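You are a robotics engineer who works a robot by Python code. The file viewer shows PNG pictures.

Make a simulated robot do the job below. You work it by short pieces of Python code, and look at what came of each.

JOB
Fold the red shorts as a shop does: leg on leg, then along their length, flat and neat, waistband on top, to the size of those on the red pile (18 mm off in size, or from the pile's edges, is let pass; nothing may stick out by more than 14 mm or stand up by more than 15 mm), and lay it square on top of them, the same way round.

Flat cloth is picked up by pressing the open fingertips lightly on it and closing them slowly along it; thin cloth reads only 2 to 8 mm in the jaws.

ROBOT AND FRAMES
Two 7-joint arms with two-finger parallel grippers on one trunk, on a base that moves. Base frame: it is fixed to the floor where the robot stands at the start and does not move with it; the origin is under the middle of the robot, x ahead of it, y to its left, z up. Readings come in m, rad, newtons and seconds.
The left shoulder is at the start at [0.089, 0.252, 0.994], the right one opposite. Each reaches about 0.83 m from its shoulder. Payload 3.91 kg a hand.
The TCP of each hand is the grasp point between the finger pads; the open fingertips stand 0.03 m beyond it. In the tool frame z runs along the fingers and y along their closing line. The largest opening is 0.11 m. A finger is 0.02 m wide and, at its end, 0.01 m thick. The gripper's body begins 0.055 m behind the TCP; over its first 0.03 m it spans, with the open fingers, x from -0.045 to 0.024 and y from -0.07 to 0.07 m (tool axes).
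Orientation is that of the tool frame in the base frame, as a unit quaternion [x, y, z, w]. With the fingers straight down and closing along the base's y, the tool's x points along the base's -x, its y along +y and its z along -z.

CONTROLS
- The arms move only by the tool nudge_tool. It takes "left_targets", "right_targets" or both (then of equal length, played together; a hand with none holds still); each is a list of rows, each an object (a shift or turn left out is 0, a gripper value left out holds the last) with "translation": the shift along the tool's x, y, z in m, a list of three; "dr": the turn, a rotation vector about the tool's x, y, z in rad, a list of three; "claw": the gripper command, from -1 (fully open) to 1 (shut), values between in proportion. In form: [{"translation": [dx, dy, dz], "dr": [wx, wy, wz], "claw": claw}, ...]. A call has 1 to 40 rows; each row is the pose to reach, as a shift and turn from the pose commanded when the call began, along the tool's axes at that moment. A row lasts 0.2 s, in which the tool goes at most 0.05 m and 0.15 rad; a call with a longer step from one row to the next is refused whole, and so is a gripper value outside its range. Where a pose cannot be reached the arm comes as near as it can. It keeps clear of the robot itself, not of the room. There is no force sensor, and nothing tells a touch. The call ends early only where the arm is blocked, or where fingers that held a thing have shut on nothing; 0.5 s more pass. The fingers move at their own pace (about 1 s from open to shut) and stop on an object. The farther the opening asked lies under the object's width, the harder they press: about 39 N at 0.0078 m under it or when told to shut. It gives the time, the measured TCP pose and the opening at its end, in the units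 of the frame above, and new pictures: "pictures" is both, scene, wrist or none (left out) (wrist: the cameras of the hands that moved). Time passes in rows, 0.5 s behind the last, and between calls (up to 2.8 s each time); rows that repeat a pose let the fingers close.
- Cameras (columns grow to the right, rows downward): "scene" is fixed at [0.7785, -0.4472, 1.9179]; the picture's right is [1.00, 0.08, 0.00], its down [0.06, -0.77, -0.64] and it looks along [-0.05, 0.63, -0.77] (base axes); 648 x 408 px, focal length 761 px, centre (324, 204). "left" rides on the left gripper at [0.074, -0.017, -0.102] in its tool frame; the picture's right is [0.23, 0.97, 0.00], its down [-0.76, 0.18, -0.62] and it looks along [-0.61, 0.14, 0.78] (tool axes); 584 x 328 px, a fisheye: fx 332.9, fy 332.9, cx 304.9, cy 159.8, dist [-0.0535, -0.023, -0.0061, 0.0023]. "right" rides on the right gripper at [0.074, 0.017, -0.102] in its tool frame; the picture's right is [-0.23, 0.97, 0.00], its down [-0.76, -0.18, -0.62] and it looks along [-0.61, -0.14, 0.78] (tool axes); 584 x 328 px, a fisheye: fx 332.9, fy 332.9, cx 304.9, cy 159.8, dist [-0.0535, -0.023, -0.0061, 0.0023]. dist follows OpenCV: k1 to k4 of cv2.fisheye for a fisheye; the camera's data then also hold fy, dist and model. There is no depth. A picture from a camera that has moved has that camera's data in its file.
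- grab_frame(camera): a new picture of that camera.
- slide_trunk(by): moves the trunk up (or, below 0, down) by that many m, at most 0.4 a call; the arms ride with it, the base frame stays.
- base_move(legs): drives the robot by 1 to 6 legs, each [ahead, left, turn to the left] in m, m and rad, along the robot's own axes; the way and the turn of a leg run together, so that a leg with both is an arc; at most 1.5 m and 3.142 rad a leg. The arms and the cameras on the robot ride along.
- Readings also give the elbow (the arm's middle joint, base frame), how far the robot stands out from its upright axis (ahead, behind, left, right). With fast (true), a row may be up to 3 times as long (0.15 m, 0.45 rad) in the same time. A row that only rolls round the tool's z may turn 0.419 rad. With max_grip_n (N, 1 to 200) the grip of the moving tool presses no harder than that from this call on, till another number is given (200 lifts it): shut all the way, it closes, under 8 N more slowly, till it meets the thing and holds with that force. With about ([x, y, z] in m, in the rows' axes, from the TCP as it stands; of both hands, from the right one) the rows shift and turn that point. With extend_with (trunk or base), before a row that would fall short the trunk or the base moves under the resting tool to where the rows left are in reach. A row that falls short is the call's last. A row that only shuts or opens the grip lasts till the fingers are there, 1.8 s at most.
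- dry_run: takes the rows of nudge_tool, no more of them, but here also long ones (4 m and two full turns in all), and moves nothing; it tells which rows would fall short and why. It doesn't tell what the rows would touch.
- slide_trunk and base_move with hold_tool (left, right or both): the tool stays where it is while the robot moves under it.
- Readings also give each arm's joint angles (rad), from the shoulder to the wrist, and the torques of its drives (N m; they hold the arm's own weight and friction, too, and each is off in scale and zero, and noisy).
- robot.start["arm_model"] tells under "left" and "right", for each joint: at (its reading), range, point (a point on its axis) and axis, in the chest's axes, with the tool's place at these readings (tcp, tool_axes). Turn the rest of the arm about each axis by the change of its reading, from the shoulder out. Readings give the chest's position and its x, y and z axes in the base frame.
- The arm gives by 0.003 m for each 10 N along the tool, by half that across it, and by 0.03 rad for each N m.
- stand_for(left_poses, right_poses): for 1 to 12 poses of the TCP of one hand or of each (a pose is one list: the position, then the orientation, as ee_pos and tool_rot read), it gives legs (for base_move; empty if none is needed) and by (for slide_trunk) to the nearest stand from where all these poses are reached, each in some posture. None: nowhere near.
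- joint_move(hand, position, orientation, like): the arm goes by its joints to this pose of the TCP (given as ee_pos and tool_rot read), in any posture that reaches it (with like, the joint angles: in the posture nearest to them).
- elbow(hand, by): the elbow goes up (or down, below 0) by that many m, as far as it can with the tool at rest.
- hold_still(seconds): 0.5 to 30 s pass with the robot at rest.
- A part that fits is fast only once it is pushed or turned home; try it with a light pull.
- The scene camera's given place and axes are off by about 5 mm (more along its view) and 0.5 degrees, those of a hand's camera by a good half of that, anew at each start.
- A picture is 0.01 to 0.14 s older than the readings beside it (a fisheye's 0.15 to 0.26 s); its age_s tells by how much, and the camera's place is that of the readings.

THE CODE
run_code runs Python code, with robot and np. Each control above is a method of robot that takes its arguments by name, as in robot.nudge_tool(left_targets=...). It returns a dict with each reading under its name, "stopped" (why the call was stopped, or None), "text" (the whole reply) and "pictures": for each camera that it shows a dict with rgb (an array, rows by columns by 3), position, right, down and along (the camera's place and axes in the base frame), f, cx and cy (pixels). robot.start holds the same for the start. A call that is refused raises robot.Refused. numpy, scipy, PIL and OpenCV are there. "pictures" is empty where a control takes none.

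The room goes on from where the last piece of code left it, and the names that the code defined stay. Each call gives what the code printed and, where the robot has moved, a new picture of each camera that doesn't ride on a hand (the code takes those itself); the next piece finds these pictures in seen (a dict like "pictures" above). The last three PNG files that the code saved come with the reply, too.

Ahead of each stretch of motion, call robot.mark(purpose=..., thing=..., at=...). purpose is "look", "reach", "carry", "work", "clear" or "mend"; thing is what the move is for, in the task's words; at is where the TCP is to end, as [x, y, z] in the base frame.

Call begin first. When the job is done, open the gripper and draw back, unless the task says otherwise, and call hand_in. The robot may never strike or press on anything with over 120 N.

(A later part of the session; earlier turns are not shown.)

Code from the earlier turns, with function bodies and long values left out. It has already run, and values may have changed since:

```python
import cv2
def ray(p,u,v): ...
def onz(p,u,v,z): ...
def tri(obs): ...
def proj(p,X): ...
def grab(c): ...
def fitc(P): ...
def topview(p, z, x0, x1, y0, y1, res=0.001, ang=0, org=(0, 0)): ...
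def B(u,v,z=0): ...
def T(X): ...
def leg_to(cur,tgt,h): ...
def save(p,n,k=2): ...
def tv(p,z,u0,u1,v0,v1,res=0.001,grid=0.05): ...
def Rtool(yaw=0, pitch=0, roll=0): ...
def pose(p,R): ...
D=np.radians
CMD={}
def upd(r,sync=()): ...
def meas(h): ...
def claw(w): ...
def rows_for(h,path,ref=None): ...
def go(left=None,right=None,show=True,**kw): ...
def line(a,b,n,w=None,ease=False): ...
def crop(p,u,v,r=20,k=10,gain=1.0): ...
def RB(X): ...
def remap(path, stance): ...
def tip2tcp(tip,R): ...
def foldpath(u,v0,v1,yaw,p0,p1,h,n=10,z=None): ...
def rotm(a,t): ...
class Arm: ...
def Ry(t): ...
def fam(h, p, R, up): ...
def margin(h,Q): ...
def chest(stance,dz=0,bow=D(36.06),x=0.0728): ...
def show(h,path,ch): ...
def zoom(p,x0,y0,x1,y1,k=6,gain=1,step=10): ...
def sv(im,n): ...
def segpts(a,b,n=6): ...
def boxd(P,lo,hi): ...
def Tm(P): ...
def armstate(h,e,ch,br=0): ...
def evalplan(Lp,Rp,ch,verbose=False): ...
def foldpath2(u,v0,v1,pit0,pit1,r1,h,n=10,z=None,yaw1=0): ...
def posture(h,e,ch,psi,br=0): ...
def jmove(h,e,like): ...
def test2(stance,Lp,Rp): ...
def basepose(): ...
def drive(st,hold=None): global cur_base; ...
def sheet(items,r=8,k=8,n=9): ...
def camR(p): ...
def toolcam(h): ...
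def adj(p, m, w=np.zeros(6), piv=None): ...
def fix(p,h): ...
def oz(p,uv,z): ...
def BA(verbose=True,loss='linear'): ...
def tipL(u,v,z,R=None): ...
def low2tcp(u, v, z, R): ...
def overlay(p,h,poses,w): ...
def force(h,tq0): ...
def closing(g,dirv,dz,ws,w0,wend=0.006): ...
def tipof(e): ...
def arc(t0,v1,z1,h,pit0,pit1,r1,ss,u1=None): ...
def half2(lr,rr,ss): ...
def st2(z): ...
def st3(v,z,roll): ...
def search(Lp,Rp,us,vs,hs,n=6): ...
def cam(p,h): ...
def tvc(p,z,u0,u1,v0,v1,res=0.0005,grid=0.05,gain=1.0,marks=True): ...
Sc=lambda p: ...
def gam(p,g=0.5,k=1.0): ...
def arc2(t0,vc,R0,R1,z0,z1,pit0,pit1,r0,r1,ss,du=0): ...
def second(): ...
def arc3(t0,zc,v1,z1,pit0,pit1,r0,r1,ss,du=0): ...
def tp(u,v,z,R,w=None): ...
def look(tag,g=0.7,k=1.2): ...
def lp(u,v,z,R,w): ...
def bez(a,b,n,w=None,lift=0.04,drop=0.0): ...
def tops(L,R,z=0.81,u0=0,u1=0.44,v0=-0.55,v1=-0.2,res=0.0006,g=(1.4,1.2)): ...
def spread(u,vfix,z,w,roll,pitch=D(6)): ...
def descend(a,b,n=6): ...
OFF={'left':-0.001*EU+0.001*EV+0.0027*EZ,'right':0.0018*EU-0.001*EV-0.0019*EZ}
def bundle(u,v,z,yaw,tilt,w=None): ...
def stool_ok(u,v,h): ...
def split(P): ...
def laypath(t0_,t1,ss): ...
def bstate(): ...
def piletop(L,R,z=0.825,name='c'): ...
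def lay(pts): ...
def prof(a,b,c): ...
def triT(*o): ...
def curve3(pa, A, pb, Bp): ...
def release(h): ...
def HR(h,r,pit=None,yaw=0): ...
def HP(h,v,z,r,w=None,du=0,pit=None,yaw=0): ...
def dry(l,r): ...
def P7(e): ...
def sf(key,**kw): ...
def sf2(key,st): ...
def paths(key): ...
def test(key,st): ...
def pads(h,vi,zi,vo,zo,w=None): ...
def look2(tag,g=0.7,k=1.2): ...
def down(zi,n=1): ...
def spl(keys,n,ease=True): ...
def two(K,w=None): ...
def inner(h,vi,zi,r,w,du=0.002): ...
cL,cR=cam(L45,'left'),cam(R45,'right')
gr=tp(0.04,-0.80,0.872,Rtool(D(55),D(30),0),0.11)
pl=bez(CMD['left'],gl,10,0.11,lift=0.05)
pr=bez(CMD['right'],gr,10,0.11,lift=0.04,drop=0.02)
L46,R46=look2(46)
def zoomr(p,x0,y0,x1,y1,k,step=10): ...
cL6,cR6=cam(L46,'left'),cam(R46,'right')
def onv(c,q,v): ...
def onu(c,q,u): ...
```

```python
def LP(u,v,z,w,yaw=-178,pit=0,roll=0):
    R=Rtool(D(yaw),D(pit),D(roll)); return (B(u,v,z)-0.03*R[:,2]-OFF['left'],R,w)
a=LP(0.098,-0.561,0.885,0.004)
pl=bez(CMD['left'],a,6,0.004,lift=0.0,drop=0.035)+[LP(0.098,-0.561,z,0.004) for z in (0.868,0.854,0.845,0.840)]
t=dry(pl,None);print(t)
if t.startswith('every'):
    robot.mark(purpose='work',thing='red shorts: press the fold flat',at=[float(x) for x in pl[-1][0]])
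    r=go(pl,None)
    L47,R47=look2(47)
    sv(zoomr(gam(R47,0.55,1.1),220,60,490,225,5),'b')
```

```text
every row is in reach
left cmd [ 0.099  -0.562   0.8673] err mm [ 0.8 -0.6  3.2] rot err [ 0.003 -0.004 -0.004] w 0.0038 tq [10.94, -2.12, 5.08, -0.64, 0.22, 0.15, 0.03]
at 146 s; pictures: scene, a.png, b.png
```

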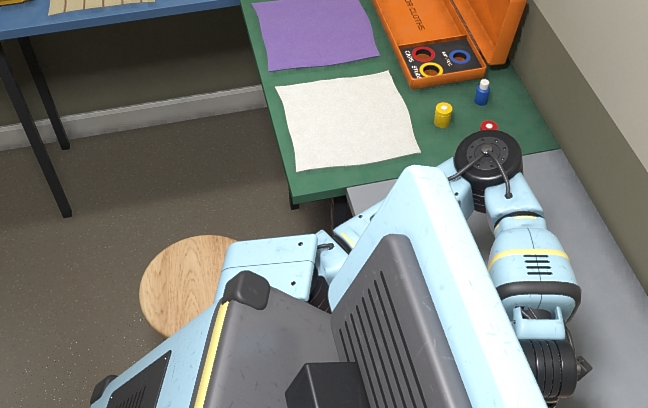

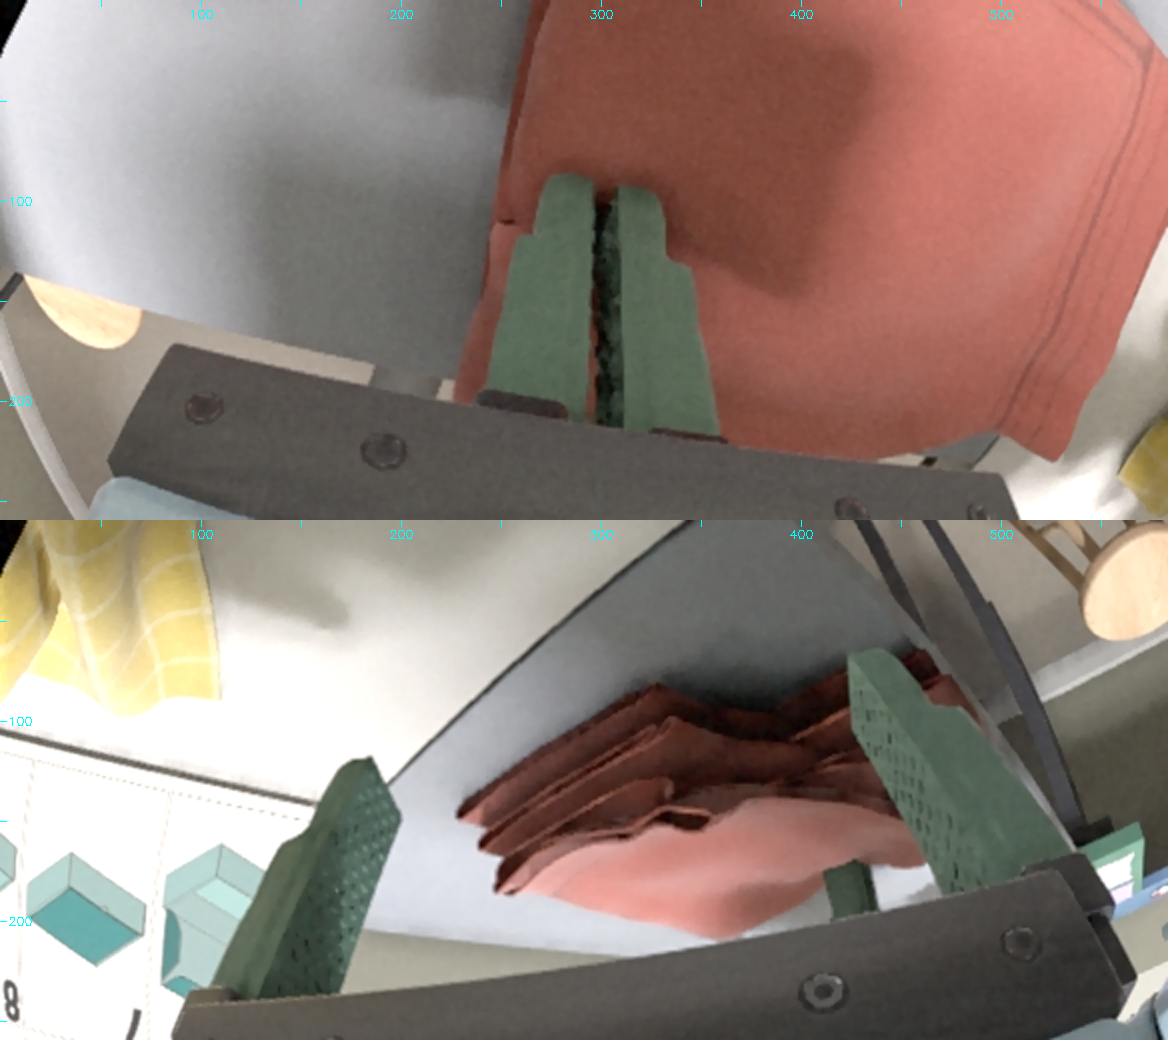

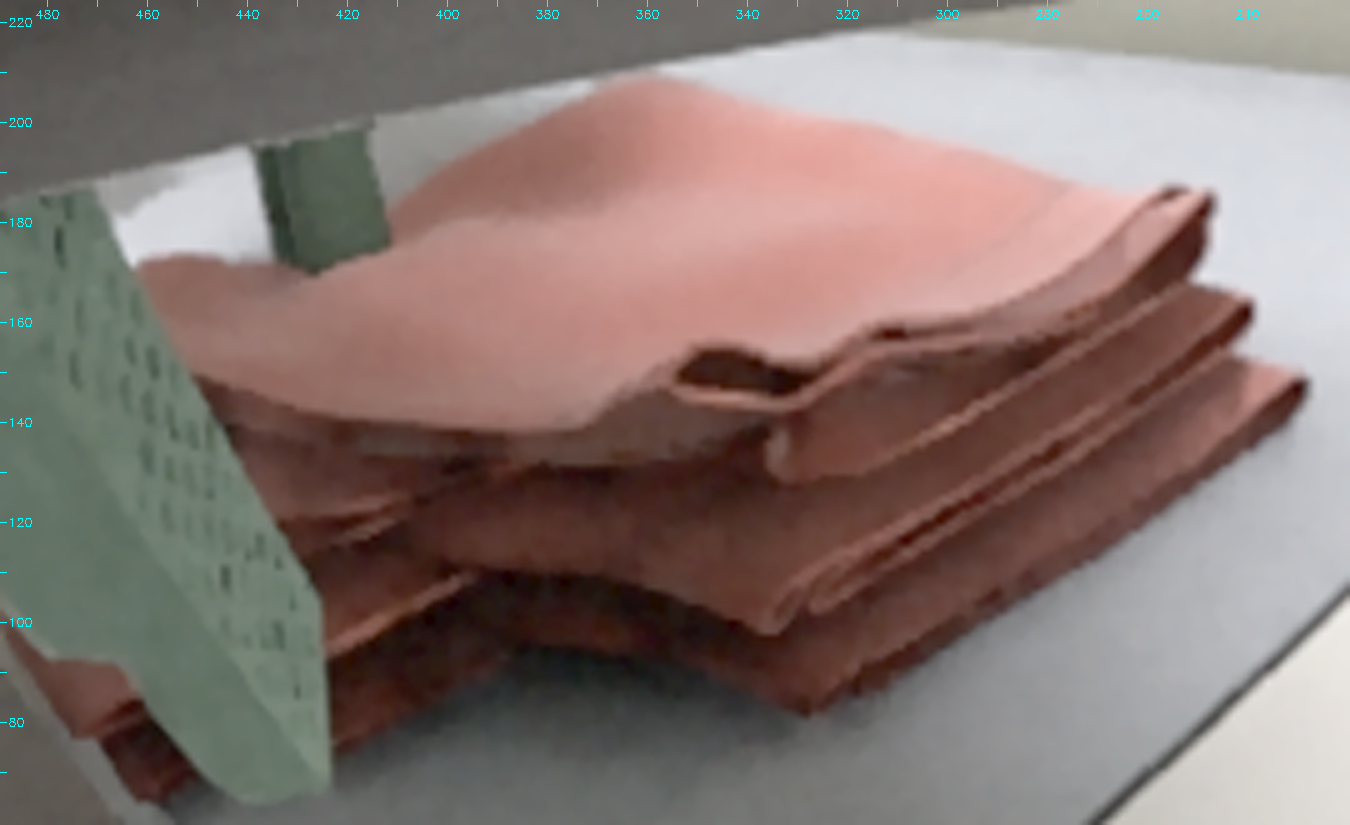

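```python
def prof(R,thr=None):
    # top silhouette of the red cloth in the side camera, as heights over the fold line
    c=cam(R,'right');im=R['rgb'].astype(float);red=(im[...,0]-im[...,1]>0.16*im[...,0]);out=[]
    for x in range(350,466,10):
        ys=np.nonzero(red[140:225,x])[0]
        if len(ys): p=onv(c,(x,ys.max()+140),-0.572);out.append((round(float(p[0]),3),round(float(p[2]),3)))
    return out
pl=[LP(0.098,-0.561,0.850,0.004),LP(0.102,-0.561,0.868,0.004),LP(0.12,-0.561,0.886,0.004),LP(0.145,-0.561,0.892,0.004)]
r=go(pl,None)
L48,R48=look2(48)
sv(zoomr(gam(R48,0.55,1.1),220,60,490,225,5),'b')
for R in (R46,R47,R48): print(prof(R))
```

```text
left cmd [ 0.146  -0.562   0.9193] err mm [-0.1 -1.3  0.6] rot err [ 0.004 -0.001 -0.004] w 0.0038 tq [15.37, -1.89, 8.04, -2.7, 0.0, -0.08, 0.05]
[(0.2, 0.855), (0.186, 0.862), (0.171, 0.864), (0.157, 0.865), (0.143, 0.866), (0.129, 0.866), (0.117, 0.868), (0.104, 0.87), (0.092, 0.873), (0.08, 0.872), (0.067, 0.87), (0.055, 0.868)]
[(0.2, 0.852), (0.185, 0.859), (0.17, 0.859), (0.155, 0.858), (0.141, 0.857), (0.127, 0.855), (0.113, 0.852), (0.097, 0.842), (0.085, 0.845), (0.074, 0.85), (0.063, 0.855), (0.052, 0.858)]
[(0.2, 0.852), (0.186, 0.86), (0.171, 0.86), (0.156, 0.861), (0.142, 0.86), (0.128, 0.86), (0.115, 0.859), (0.102, 0.859), (0.089, 0.859), (0.077, 0.859), (0.065, 0.861), (0.053, 0.862)]
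at 147 s; pictures: scene, a.png, b.png
```

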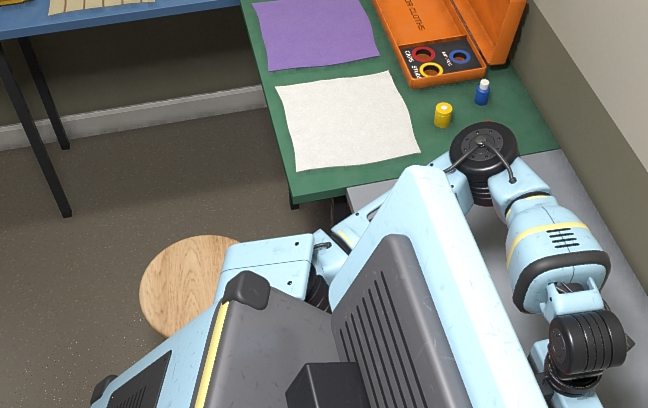

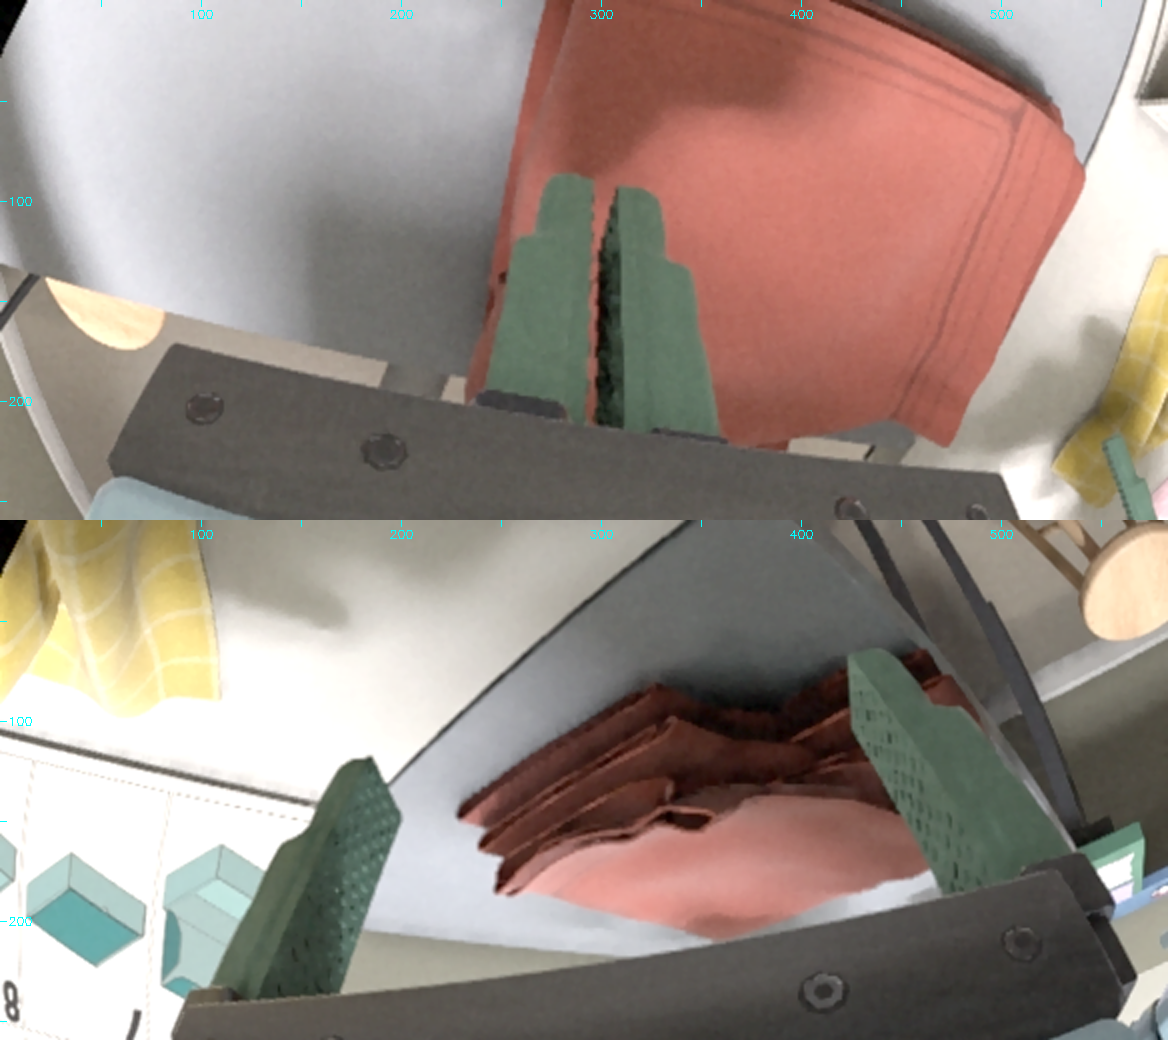

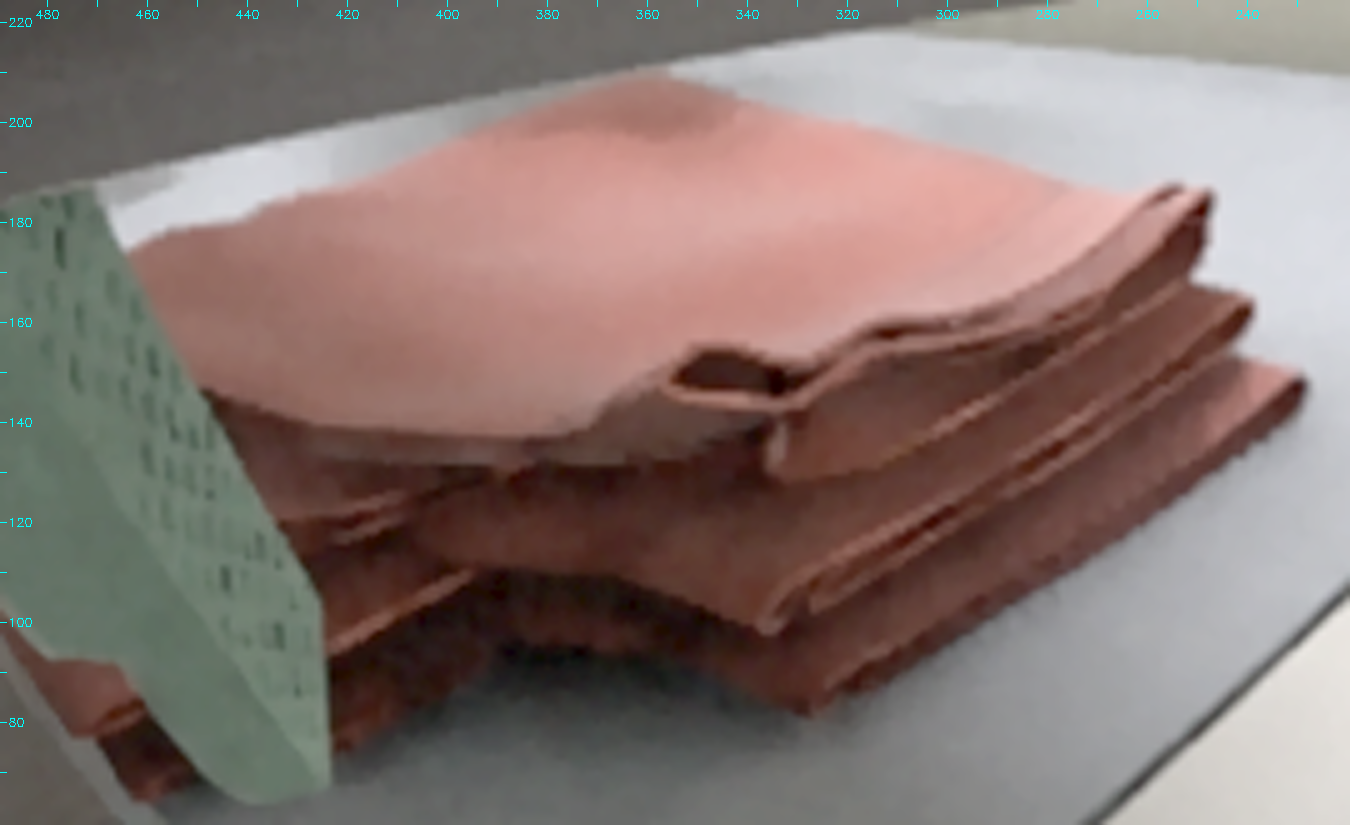

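```python
def pat(u,v,zlow,ztop=0.876,w=0.004,**k):
    return [LP(u,v,z,w,**k) for z in (ztop,0.856,zlow+0.003,zlow,zlow,0.857,ztop)]
pl=pat(0.142,-0.562,0.840)+[LP(0.162,-0.563,0.882,0.004)]+pat(0.180,-0.563,0.840)+[LP(0.15,-0.562,0.886,0.004),LP(0.115,-0.561,0.888,0.004),LP(0.08,-0.56,0.886,0.004)]+pat(0.056,-0.559,0.840)+[LP(0.04,-0.559,0.882,0.004)]+pat(0.028,-0.560,0.839)+[LP(0.035,-0.57,0.895,0.004)]
t=dry(pl,None);print(len(pl),t)
```

```text
34 every row is in reach
at 147 s; pictures: scene
```

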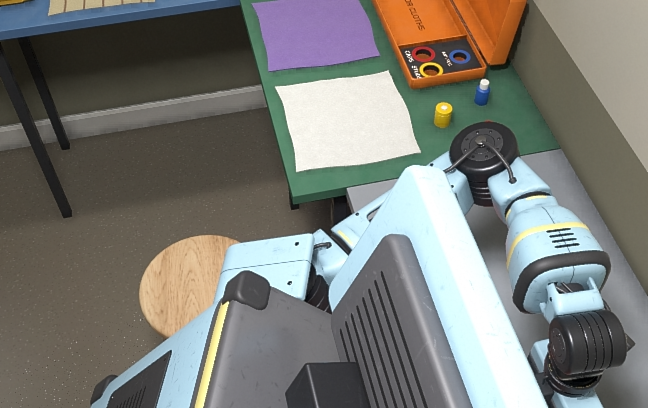

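```python
robot.mark(purpose='work',thing='red shorts: press the fold flat',at=[float(x) for x in pl[17][0]])
r=go(pl[:18],None)
L49,R49=look2(49)
sv(zoomr(gam(R49,0.55,1.1),220,60,490,225,5),'b')
for R in (R48,R49): print(prof(R))
```

```text
left cmd [ 0.081  -0.561   0.9133] err mm [-0.3  0.1  0.4] rot err [ 0.003 -0.004 -0.004] w 0.0038 tq [13.15, -1.04, 7.75, -2.94, 0.03, 0.02, 0.03]
[(0.2, 0.852), (0.186, 0.86), (0.171, 0.86), (0.156, 0.861), (0.142, 0.86), (0.128, 0.86), (0.115, 0.859), (0.102, 0.859), (0.089, 0.859), (0.077, 0.859), (0.065, 0.861), (0.053, 0.862)]
[(0.199, 0.848), (0.185, 0.854), (0.17, 0.854), (0.155, 0.855), (0.141, 0.856), (0.128, 0.856), (0.114, 0.857), (0.102, 0.859), (0.09, 0.86), (0.077, 0.86), (0.065, 0.861), (0.053, 0.862)]
at 151 s; pictures: scene, a.png, b.png
```

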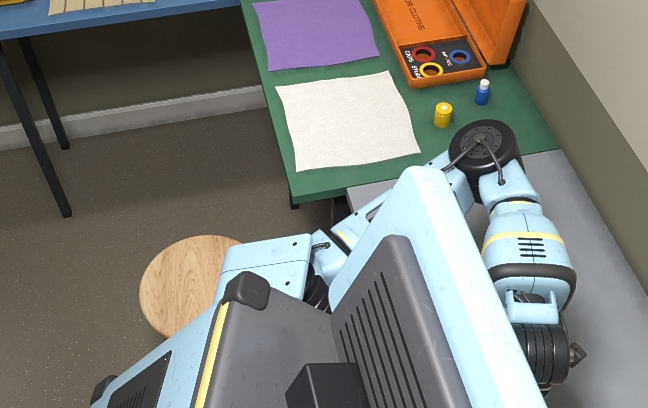

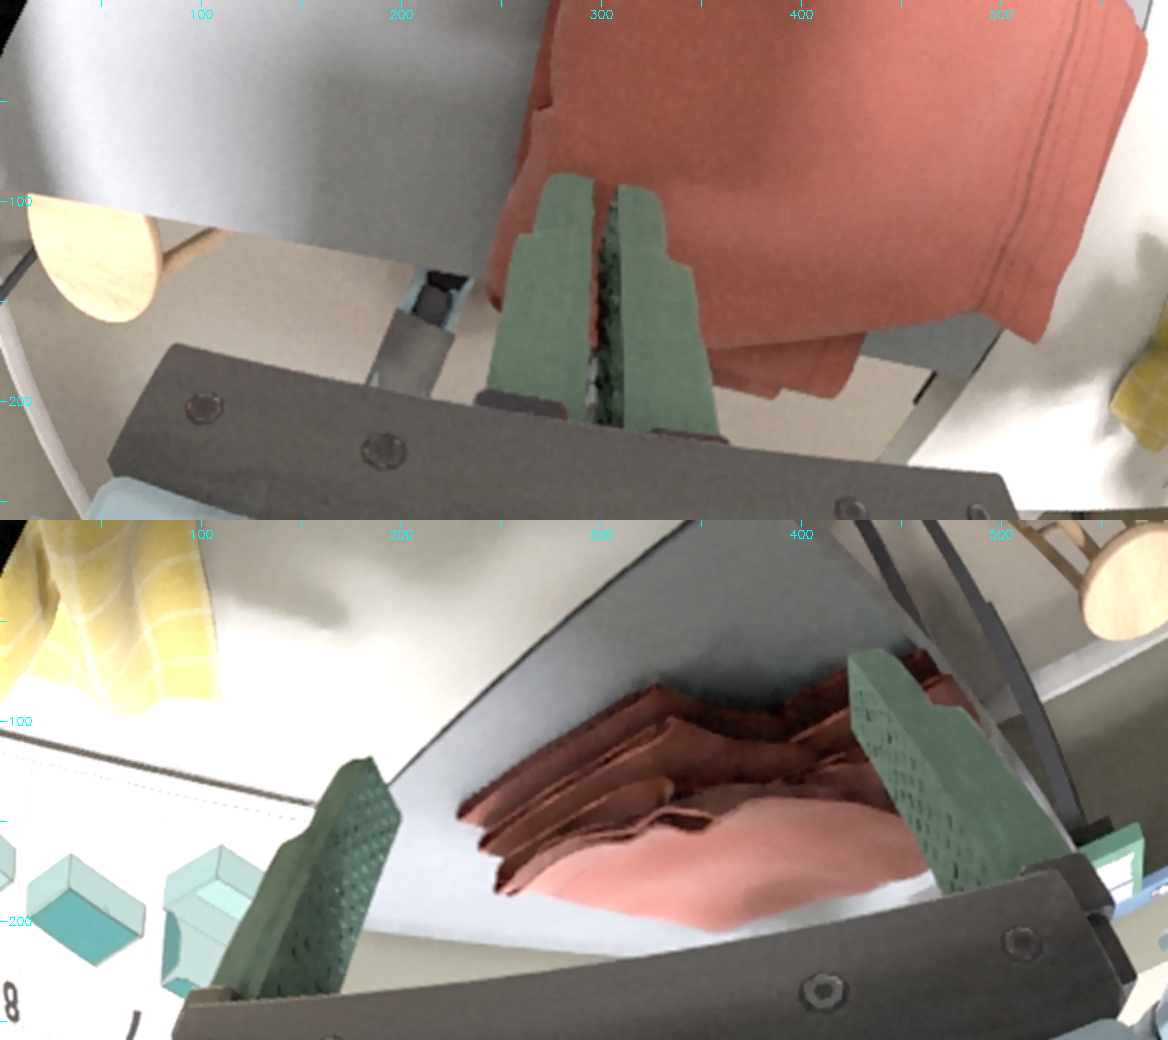

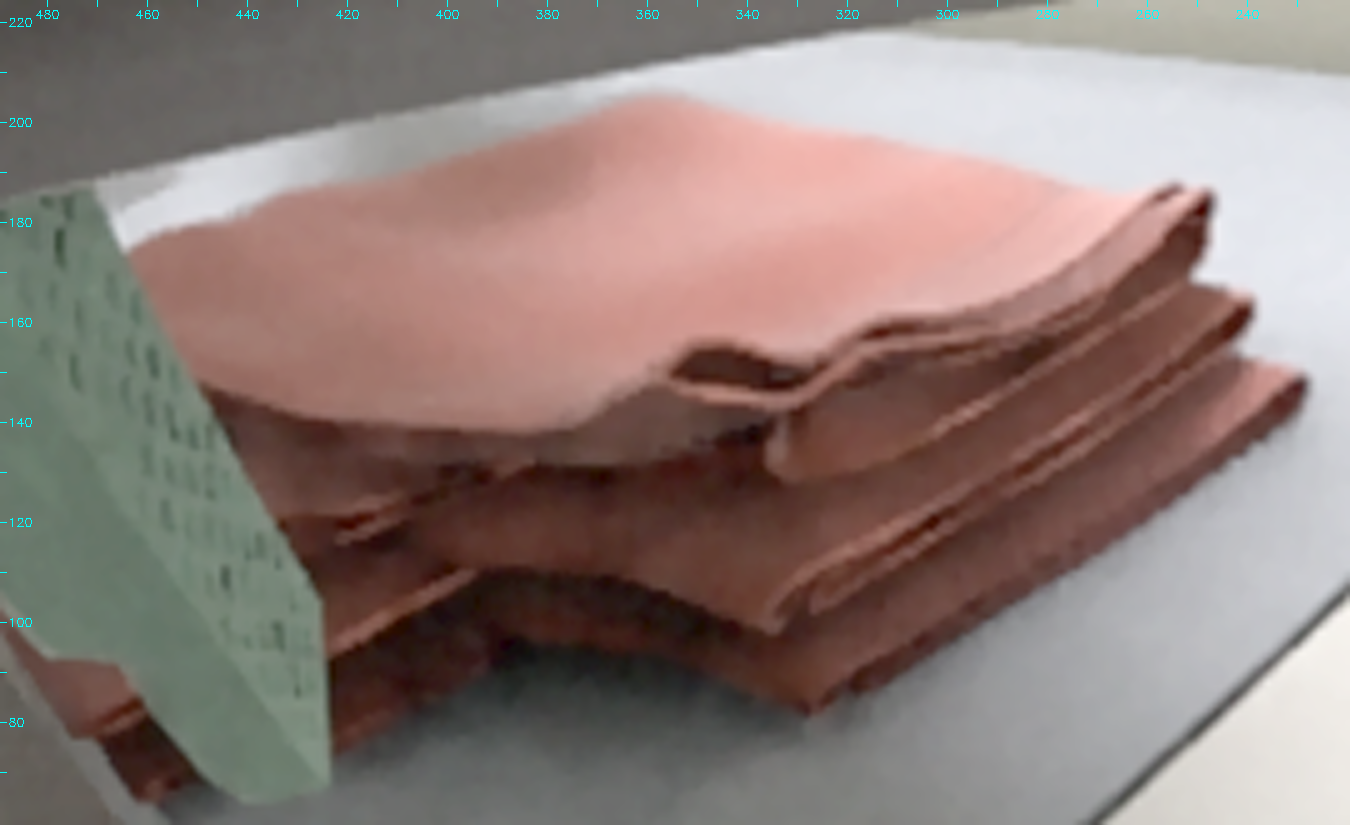

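```python
pl=pat(0.068,-0.559,0.8395)+[LP(0.05,-0.559,0.882,0.004)]+pat(0.033,-0.559,0.839)+[LP(0.045,-0.585,0.892,0.004),LP(0.062,-0.625,0.90,0.004),LP(0.078,-0.665,0.90,0.004,roll=3)]
t=dry(pl,None);print(len(pl),t)
if t.startswith('every'):
    robot.mark(purpose='work',thing='red shorts: press the fold flat',at=[float(x) for x in pl[11][0]])
    r=go(pl,None)
    L50,R50=look2(50)
    sv(zoomr(gam(R50,0.55,1.1),220,60,490,225,5),'b')
    for R in (R49,R50): print(prof(R))
    piletop(L50,R50,0.85,'c')
```

```text
18 every row is in reach
left cmd [ 0.0789 -0.6644  0.9273] err mm [ 0.4 -1.2  0.6] rot err [0.007 0.006 0.005] w 0.0038 tq [15.4, 0.36, 8.28, -2.64, -0.1, 0.1, 0.03]
[(0.199, 0.848), (0.185, 0.854), (0.17, 0.854), (0.155, 0.855), (0.141, 0.856), (0.128, 0.856), (0.114, 0.857), (0.102, 0.859), (0.09, 0.86), (0.077, 0.86), (0.065, 0.861), (0.053, 0.862)]
[(0.199, 0.848), (0.185, 0.854), (0.17, 0.856), (0.155, 0.855), (0.141, 0.857), (0.128, 0.856), (0.115, 0.858), (0.102, 0.86), (0.09, 0.862), (0.077, 0.859), (0.064, 0.858), (0.052, 0.857)]
at 155 s; pictures: scene, a.png, b.png, c.png
```

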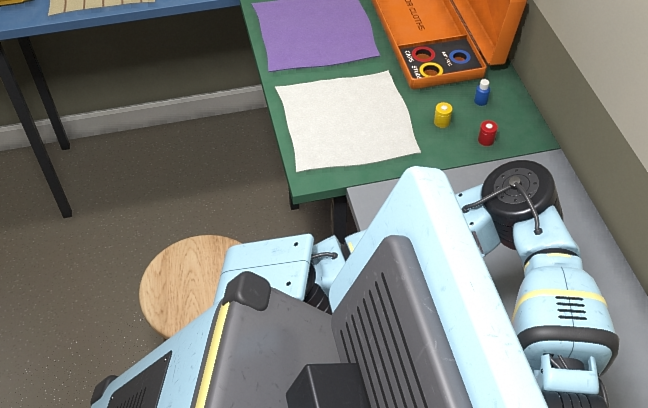

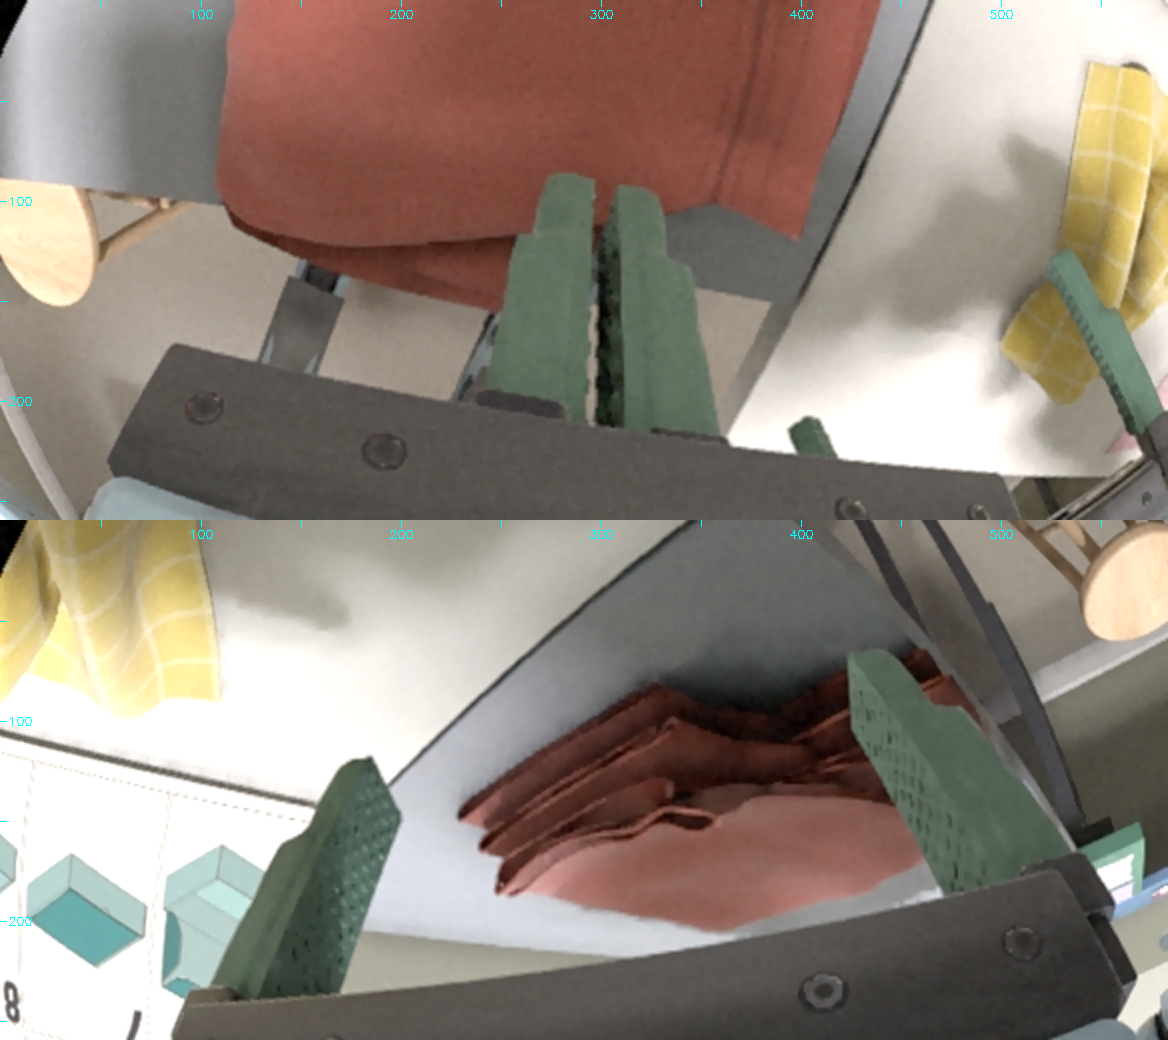

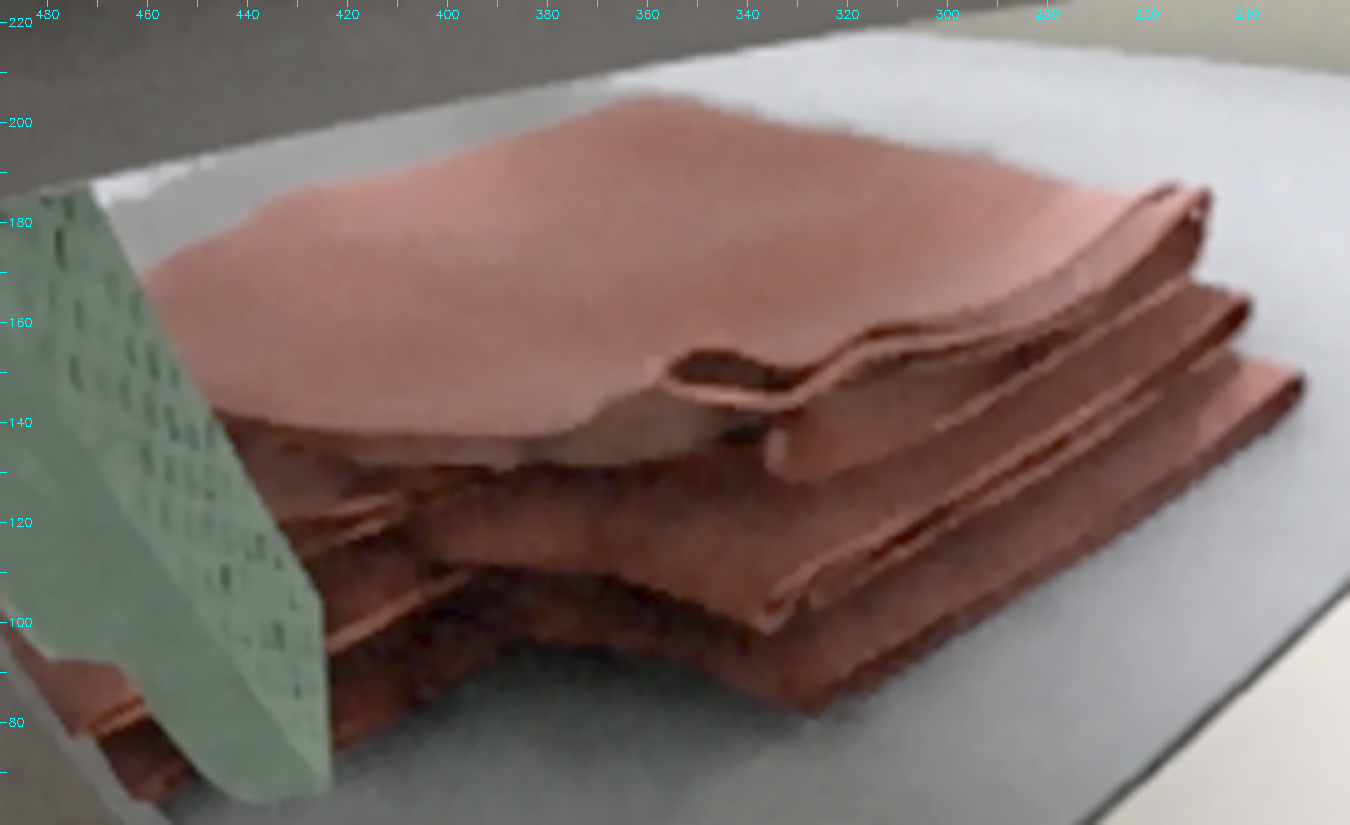

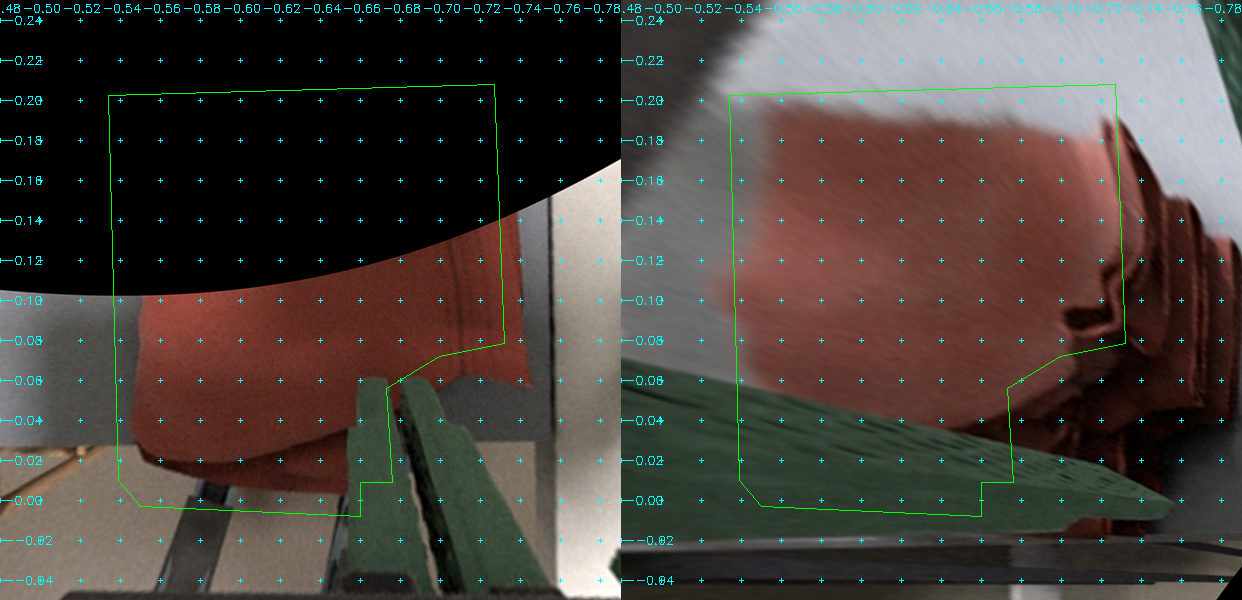

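```python
c9=cam(L49,'left');print(T(np.array(c9['position'])))
for q in [(280,5),(275,50),(266,56),(256,95),(243,140)]: print(q,oz(c9,q,0.845))
print('hems',oz(c9,(388,198),0.832),oz(c9,(415,197),0.838))
c8=cam(L48,'left');print(T(np.array(c8['position'])))
for q in [(286,2),(268,60),(257,110),(271,2),(260,60)]: print(q,oz(c8,q,0.845),oz(c8,q,0.82))
sv(zoom(gam(L49,0.7,1.1),230,0,330,160,6,1,10),'a')
pl=[LP(0.088,-0.70,0.89,0.004,roll=5)]+pat(0.093,-0.716,0.8345,0.878,roll=5)+[LP(0.08,-0.718,0.882,0.004,roll=5)]+pat(0.068,-0.72,0.832,0.878,roll=5)+[LP(0.085,-0.70,0.897,0.004,roll=5)]
print(dry(pl,None))
```

```text
[ 0.1523 -0.5453  1.0197]
(280, 5) [ 0.1149 -0.5425  0.845 ]
(275, 50) [ 0.0886 -0.5459  0.845 ]
(266, 56) [ 0.0839 -0.5418  0.845 ]
(256, 95) [ 0.0581 -0.541   0.845 ]
(243, 140) [ 0.0237 -0.5385  0.845 ]
hems [-0.0135 -0.6606  0.832 ] [-0.0021 -0.6793  0.838 ]
[ 0.2174 -0.5472  1.0256]
(286, 2) [ 0.1808 -0.5469  0.845 ] [ 0.1758 -0.5469  0.82  ]
(268, 60) [ 0.1441 -0.5451  0.845 ] [ 0.134  -0.5448  0.82  ]
(257, 110) [ 0.1092 -0.5452  0.845 ] [ 0.0942 -0.5449  0.82  ]
(271, 2) [ 0.179 -0.539  0.845] [ 0.1737 -0.5378  0.82  ]
(260, 60) [ 0.1431 -0.5405  0.845 ] [ 0.1328 -0.5396  0.82  ]
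every row is in reach
at 155 s; pictures: scene, a.png
```

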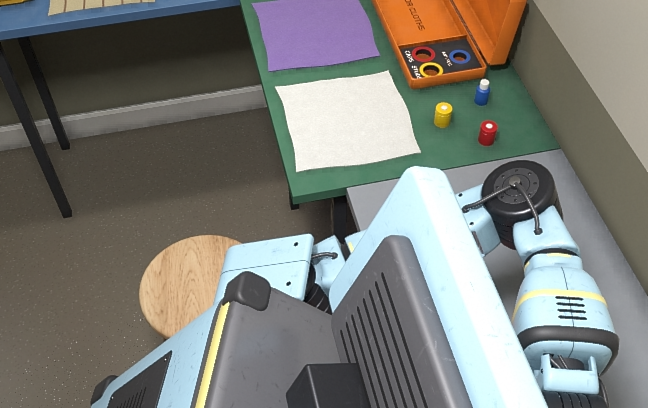

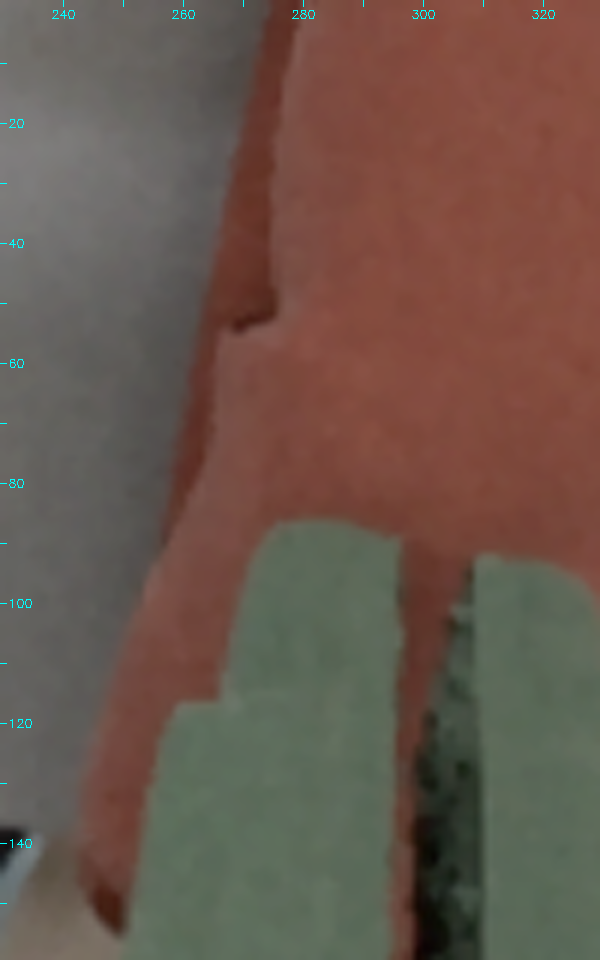

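```python
robot.mark(purpose='work',thing='red shorts: press the waistband flat',at=[float(x) for x in pl[4][0]])
r=go(pl[:6],None)
Ra=grab('right')
r=go(pl[6:9],None)
L51,R51=look2(51)
sv(np.vstack([zoomr(gam(R,0.55,1.1),220,85,420,205,6) for R in (Ra,R51)]),'b')
```

```text
left cmd [ 0.0939 -0.7144  0.8617] err mm [-0.3 -0.3  4. ] rot err [ 0.003 -0.005 -0.001] w 0.0038 tq [14.45, -0.36, 6.05, -1.21, -0.11, 0.14, 0.06]
left cmd [ 0.0809 -0.7164  0.9092] err mm [-0.4 -0.5  0.8] rot err [ 0.003 -0.005 -0.001] w 0.0038 tq [16.66, 0.81, 8.96, -2.67, -0.01, -0.04, 0.06]
at 158 s; pictures: scene, a.png, b.png
```

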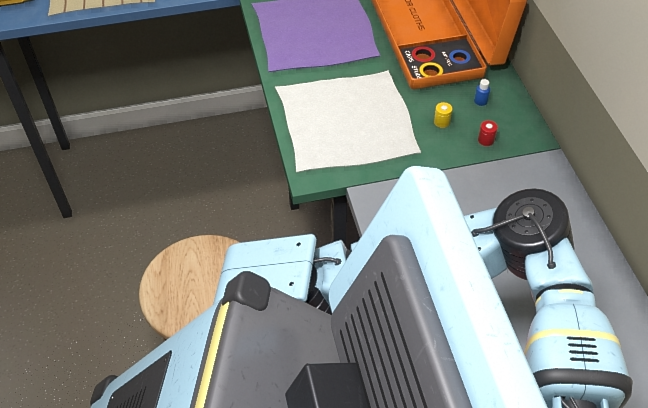

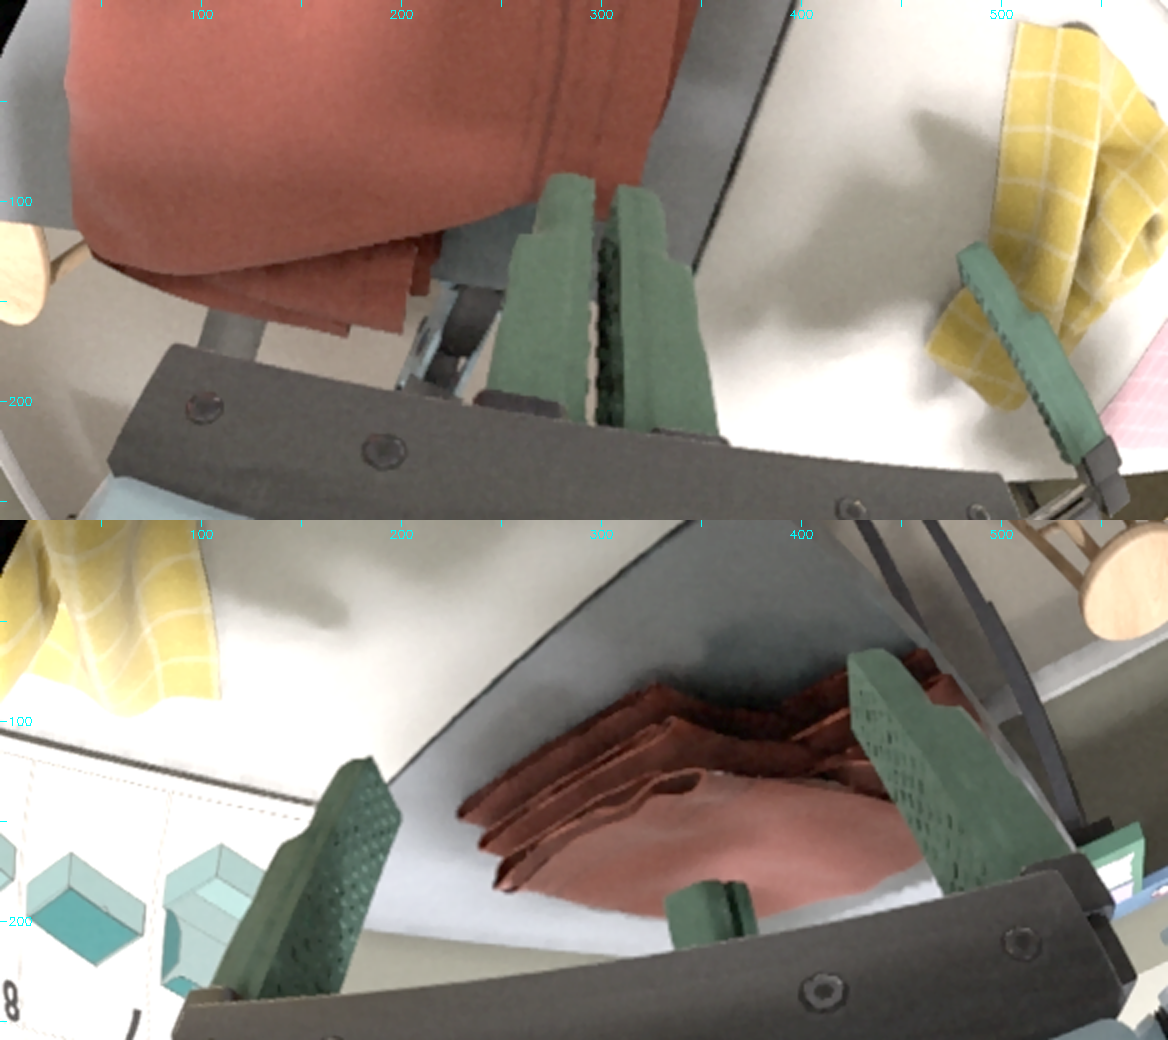

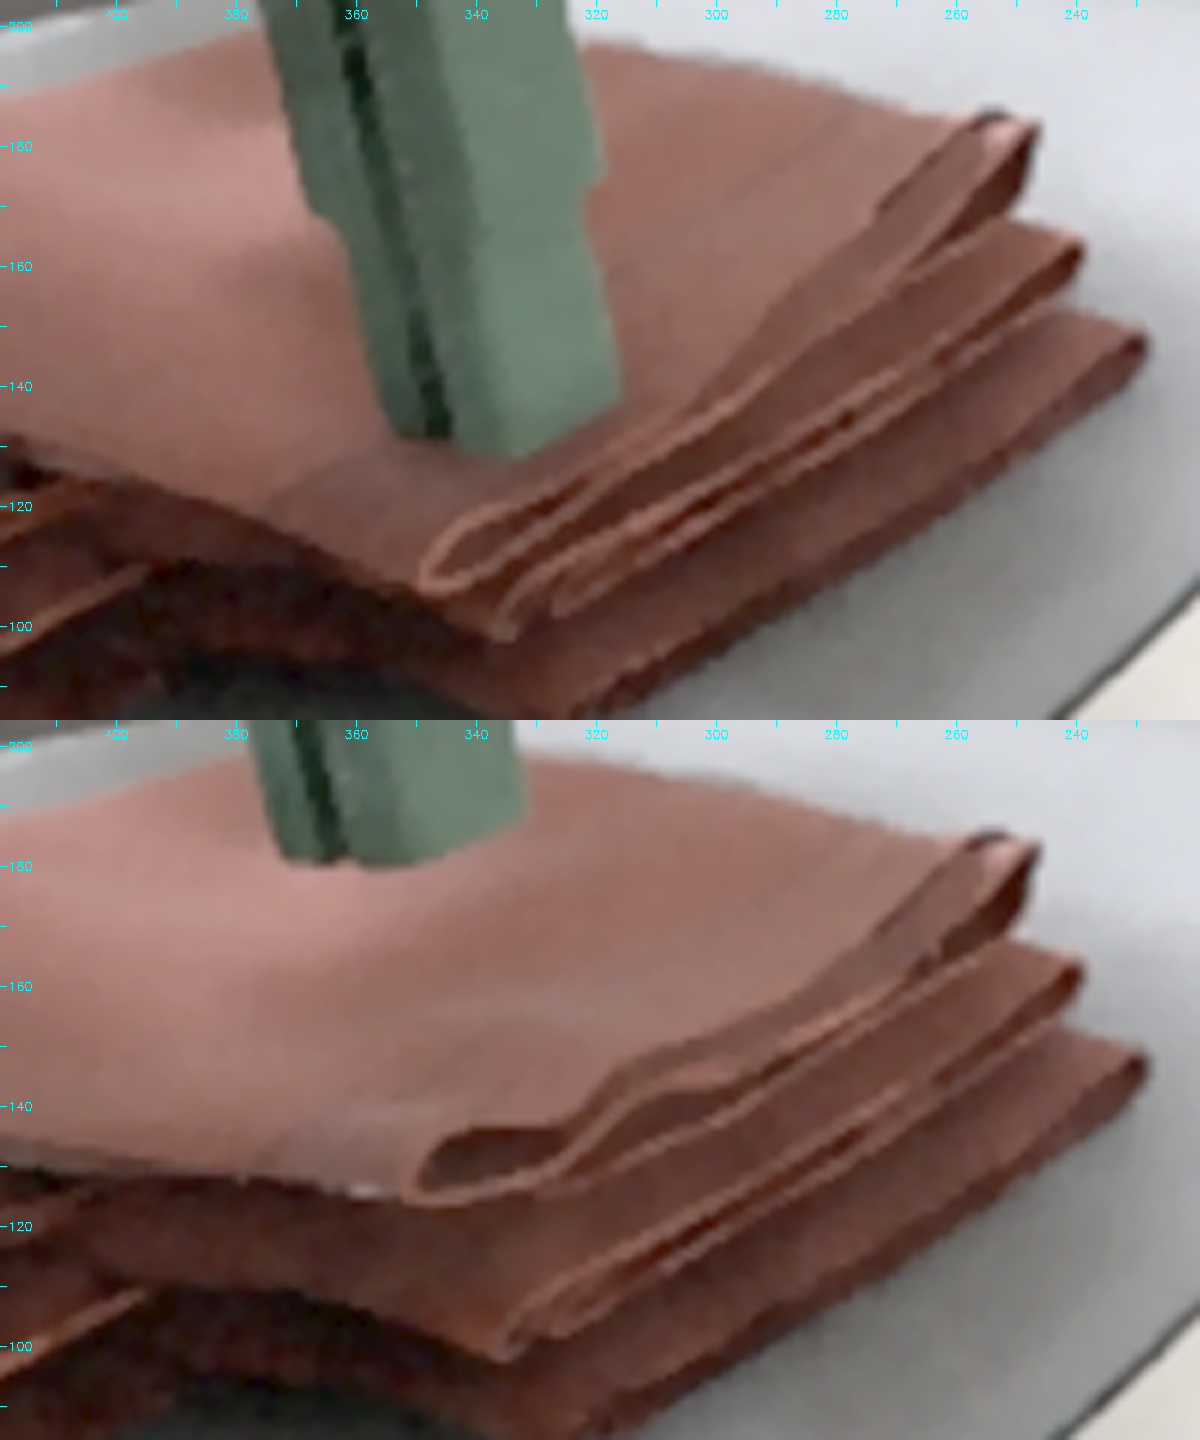

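```python
c1,c1r=cam(L51,'left'),cam(R51,'right');print(T(np.array(c1['position'])))
print(prof(R51))
print('bump',triT((c1,32,40),(c1r,428,187)), triT((cam(L50,'left'),113,20),(c1r,428,187)))
for q in [(35,2),(32,40),(35,60),(35,95),(42,120)]: print(q,onv(c1,q,-0.555),onv(c1,q,-0.57))
for q in [(350,126),(340,136),(315,148),(254,186)]: print('waist',q,onv(c1r,q,-0.731))
sv(zoom(gam(L51,0.7,1.1),10,0,130,170,6,1,10),'a')
sv(zoomr(gam(R51,0.8,1.2),340,140,480,215,9),'b')
```

```text
[ 0.1516 -0.6918  1.0141]
[(0.194, 0.818), (0.179, 0.825), (0.164, 0.829), (0.155, 0.855), (0.141, 0.855), (0.128, 0.856), (0.114, 0.857), (0.102, 0.859), (0.09, 0.86), (0.077, 0.859), (0.064, 0.857), (0.052, 0.856)]
bump (array([ 0.0943, -0.5583,  0.8603]), array([0.0045, 0.0045])) (array([ 0.0952, -0.5562,  0.8588]), array([0.0039, 0.0039]))
(35, 2) [ 0.1155 -0.555   0.86  ] [ 0.1195 -0.57    0.8769]
(32, 40) [ 0.0909 -0.555   0.8617] [ 0.0975 -0.57    0.8784]
(35, 60) [ 0.0758 -0.555   0.8588] [ 0.0841 -0.57    0.8759]
(35, 95) [ 0.0527 -0.555   0.8627] [ 0.0635 -0.57    0.8793]
(42, 120) [ 0.0307 -0.555   0.8589] [ 0.0439 -0.57    0.8759]
waist (350, 126) [ 0.069 -0.731  0.845]
waist (340, 136) [ 0.0787 -0.731   0.8483]
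waist (315, 148) [ 0.1025 -0.731   0.8475]
waist (254, 186) [ 0.1786 -0.731   0.8526]
at 158 s; pictures: a.png, b.png
```

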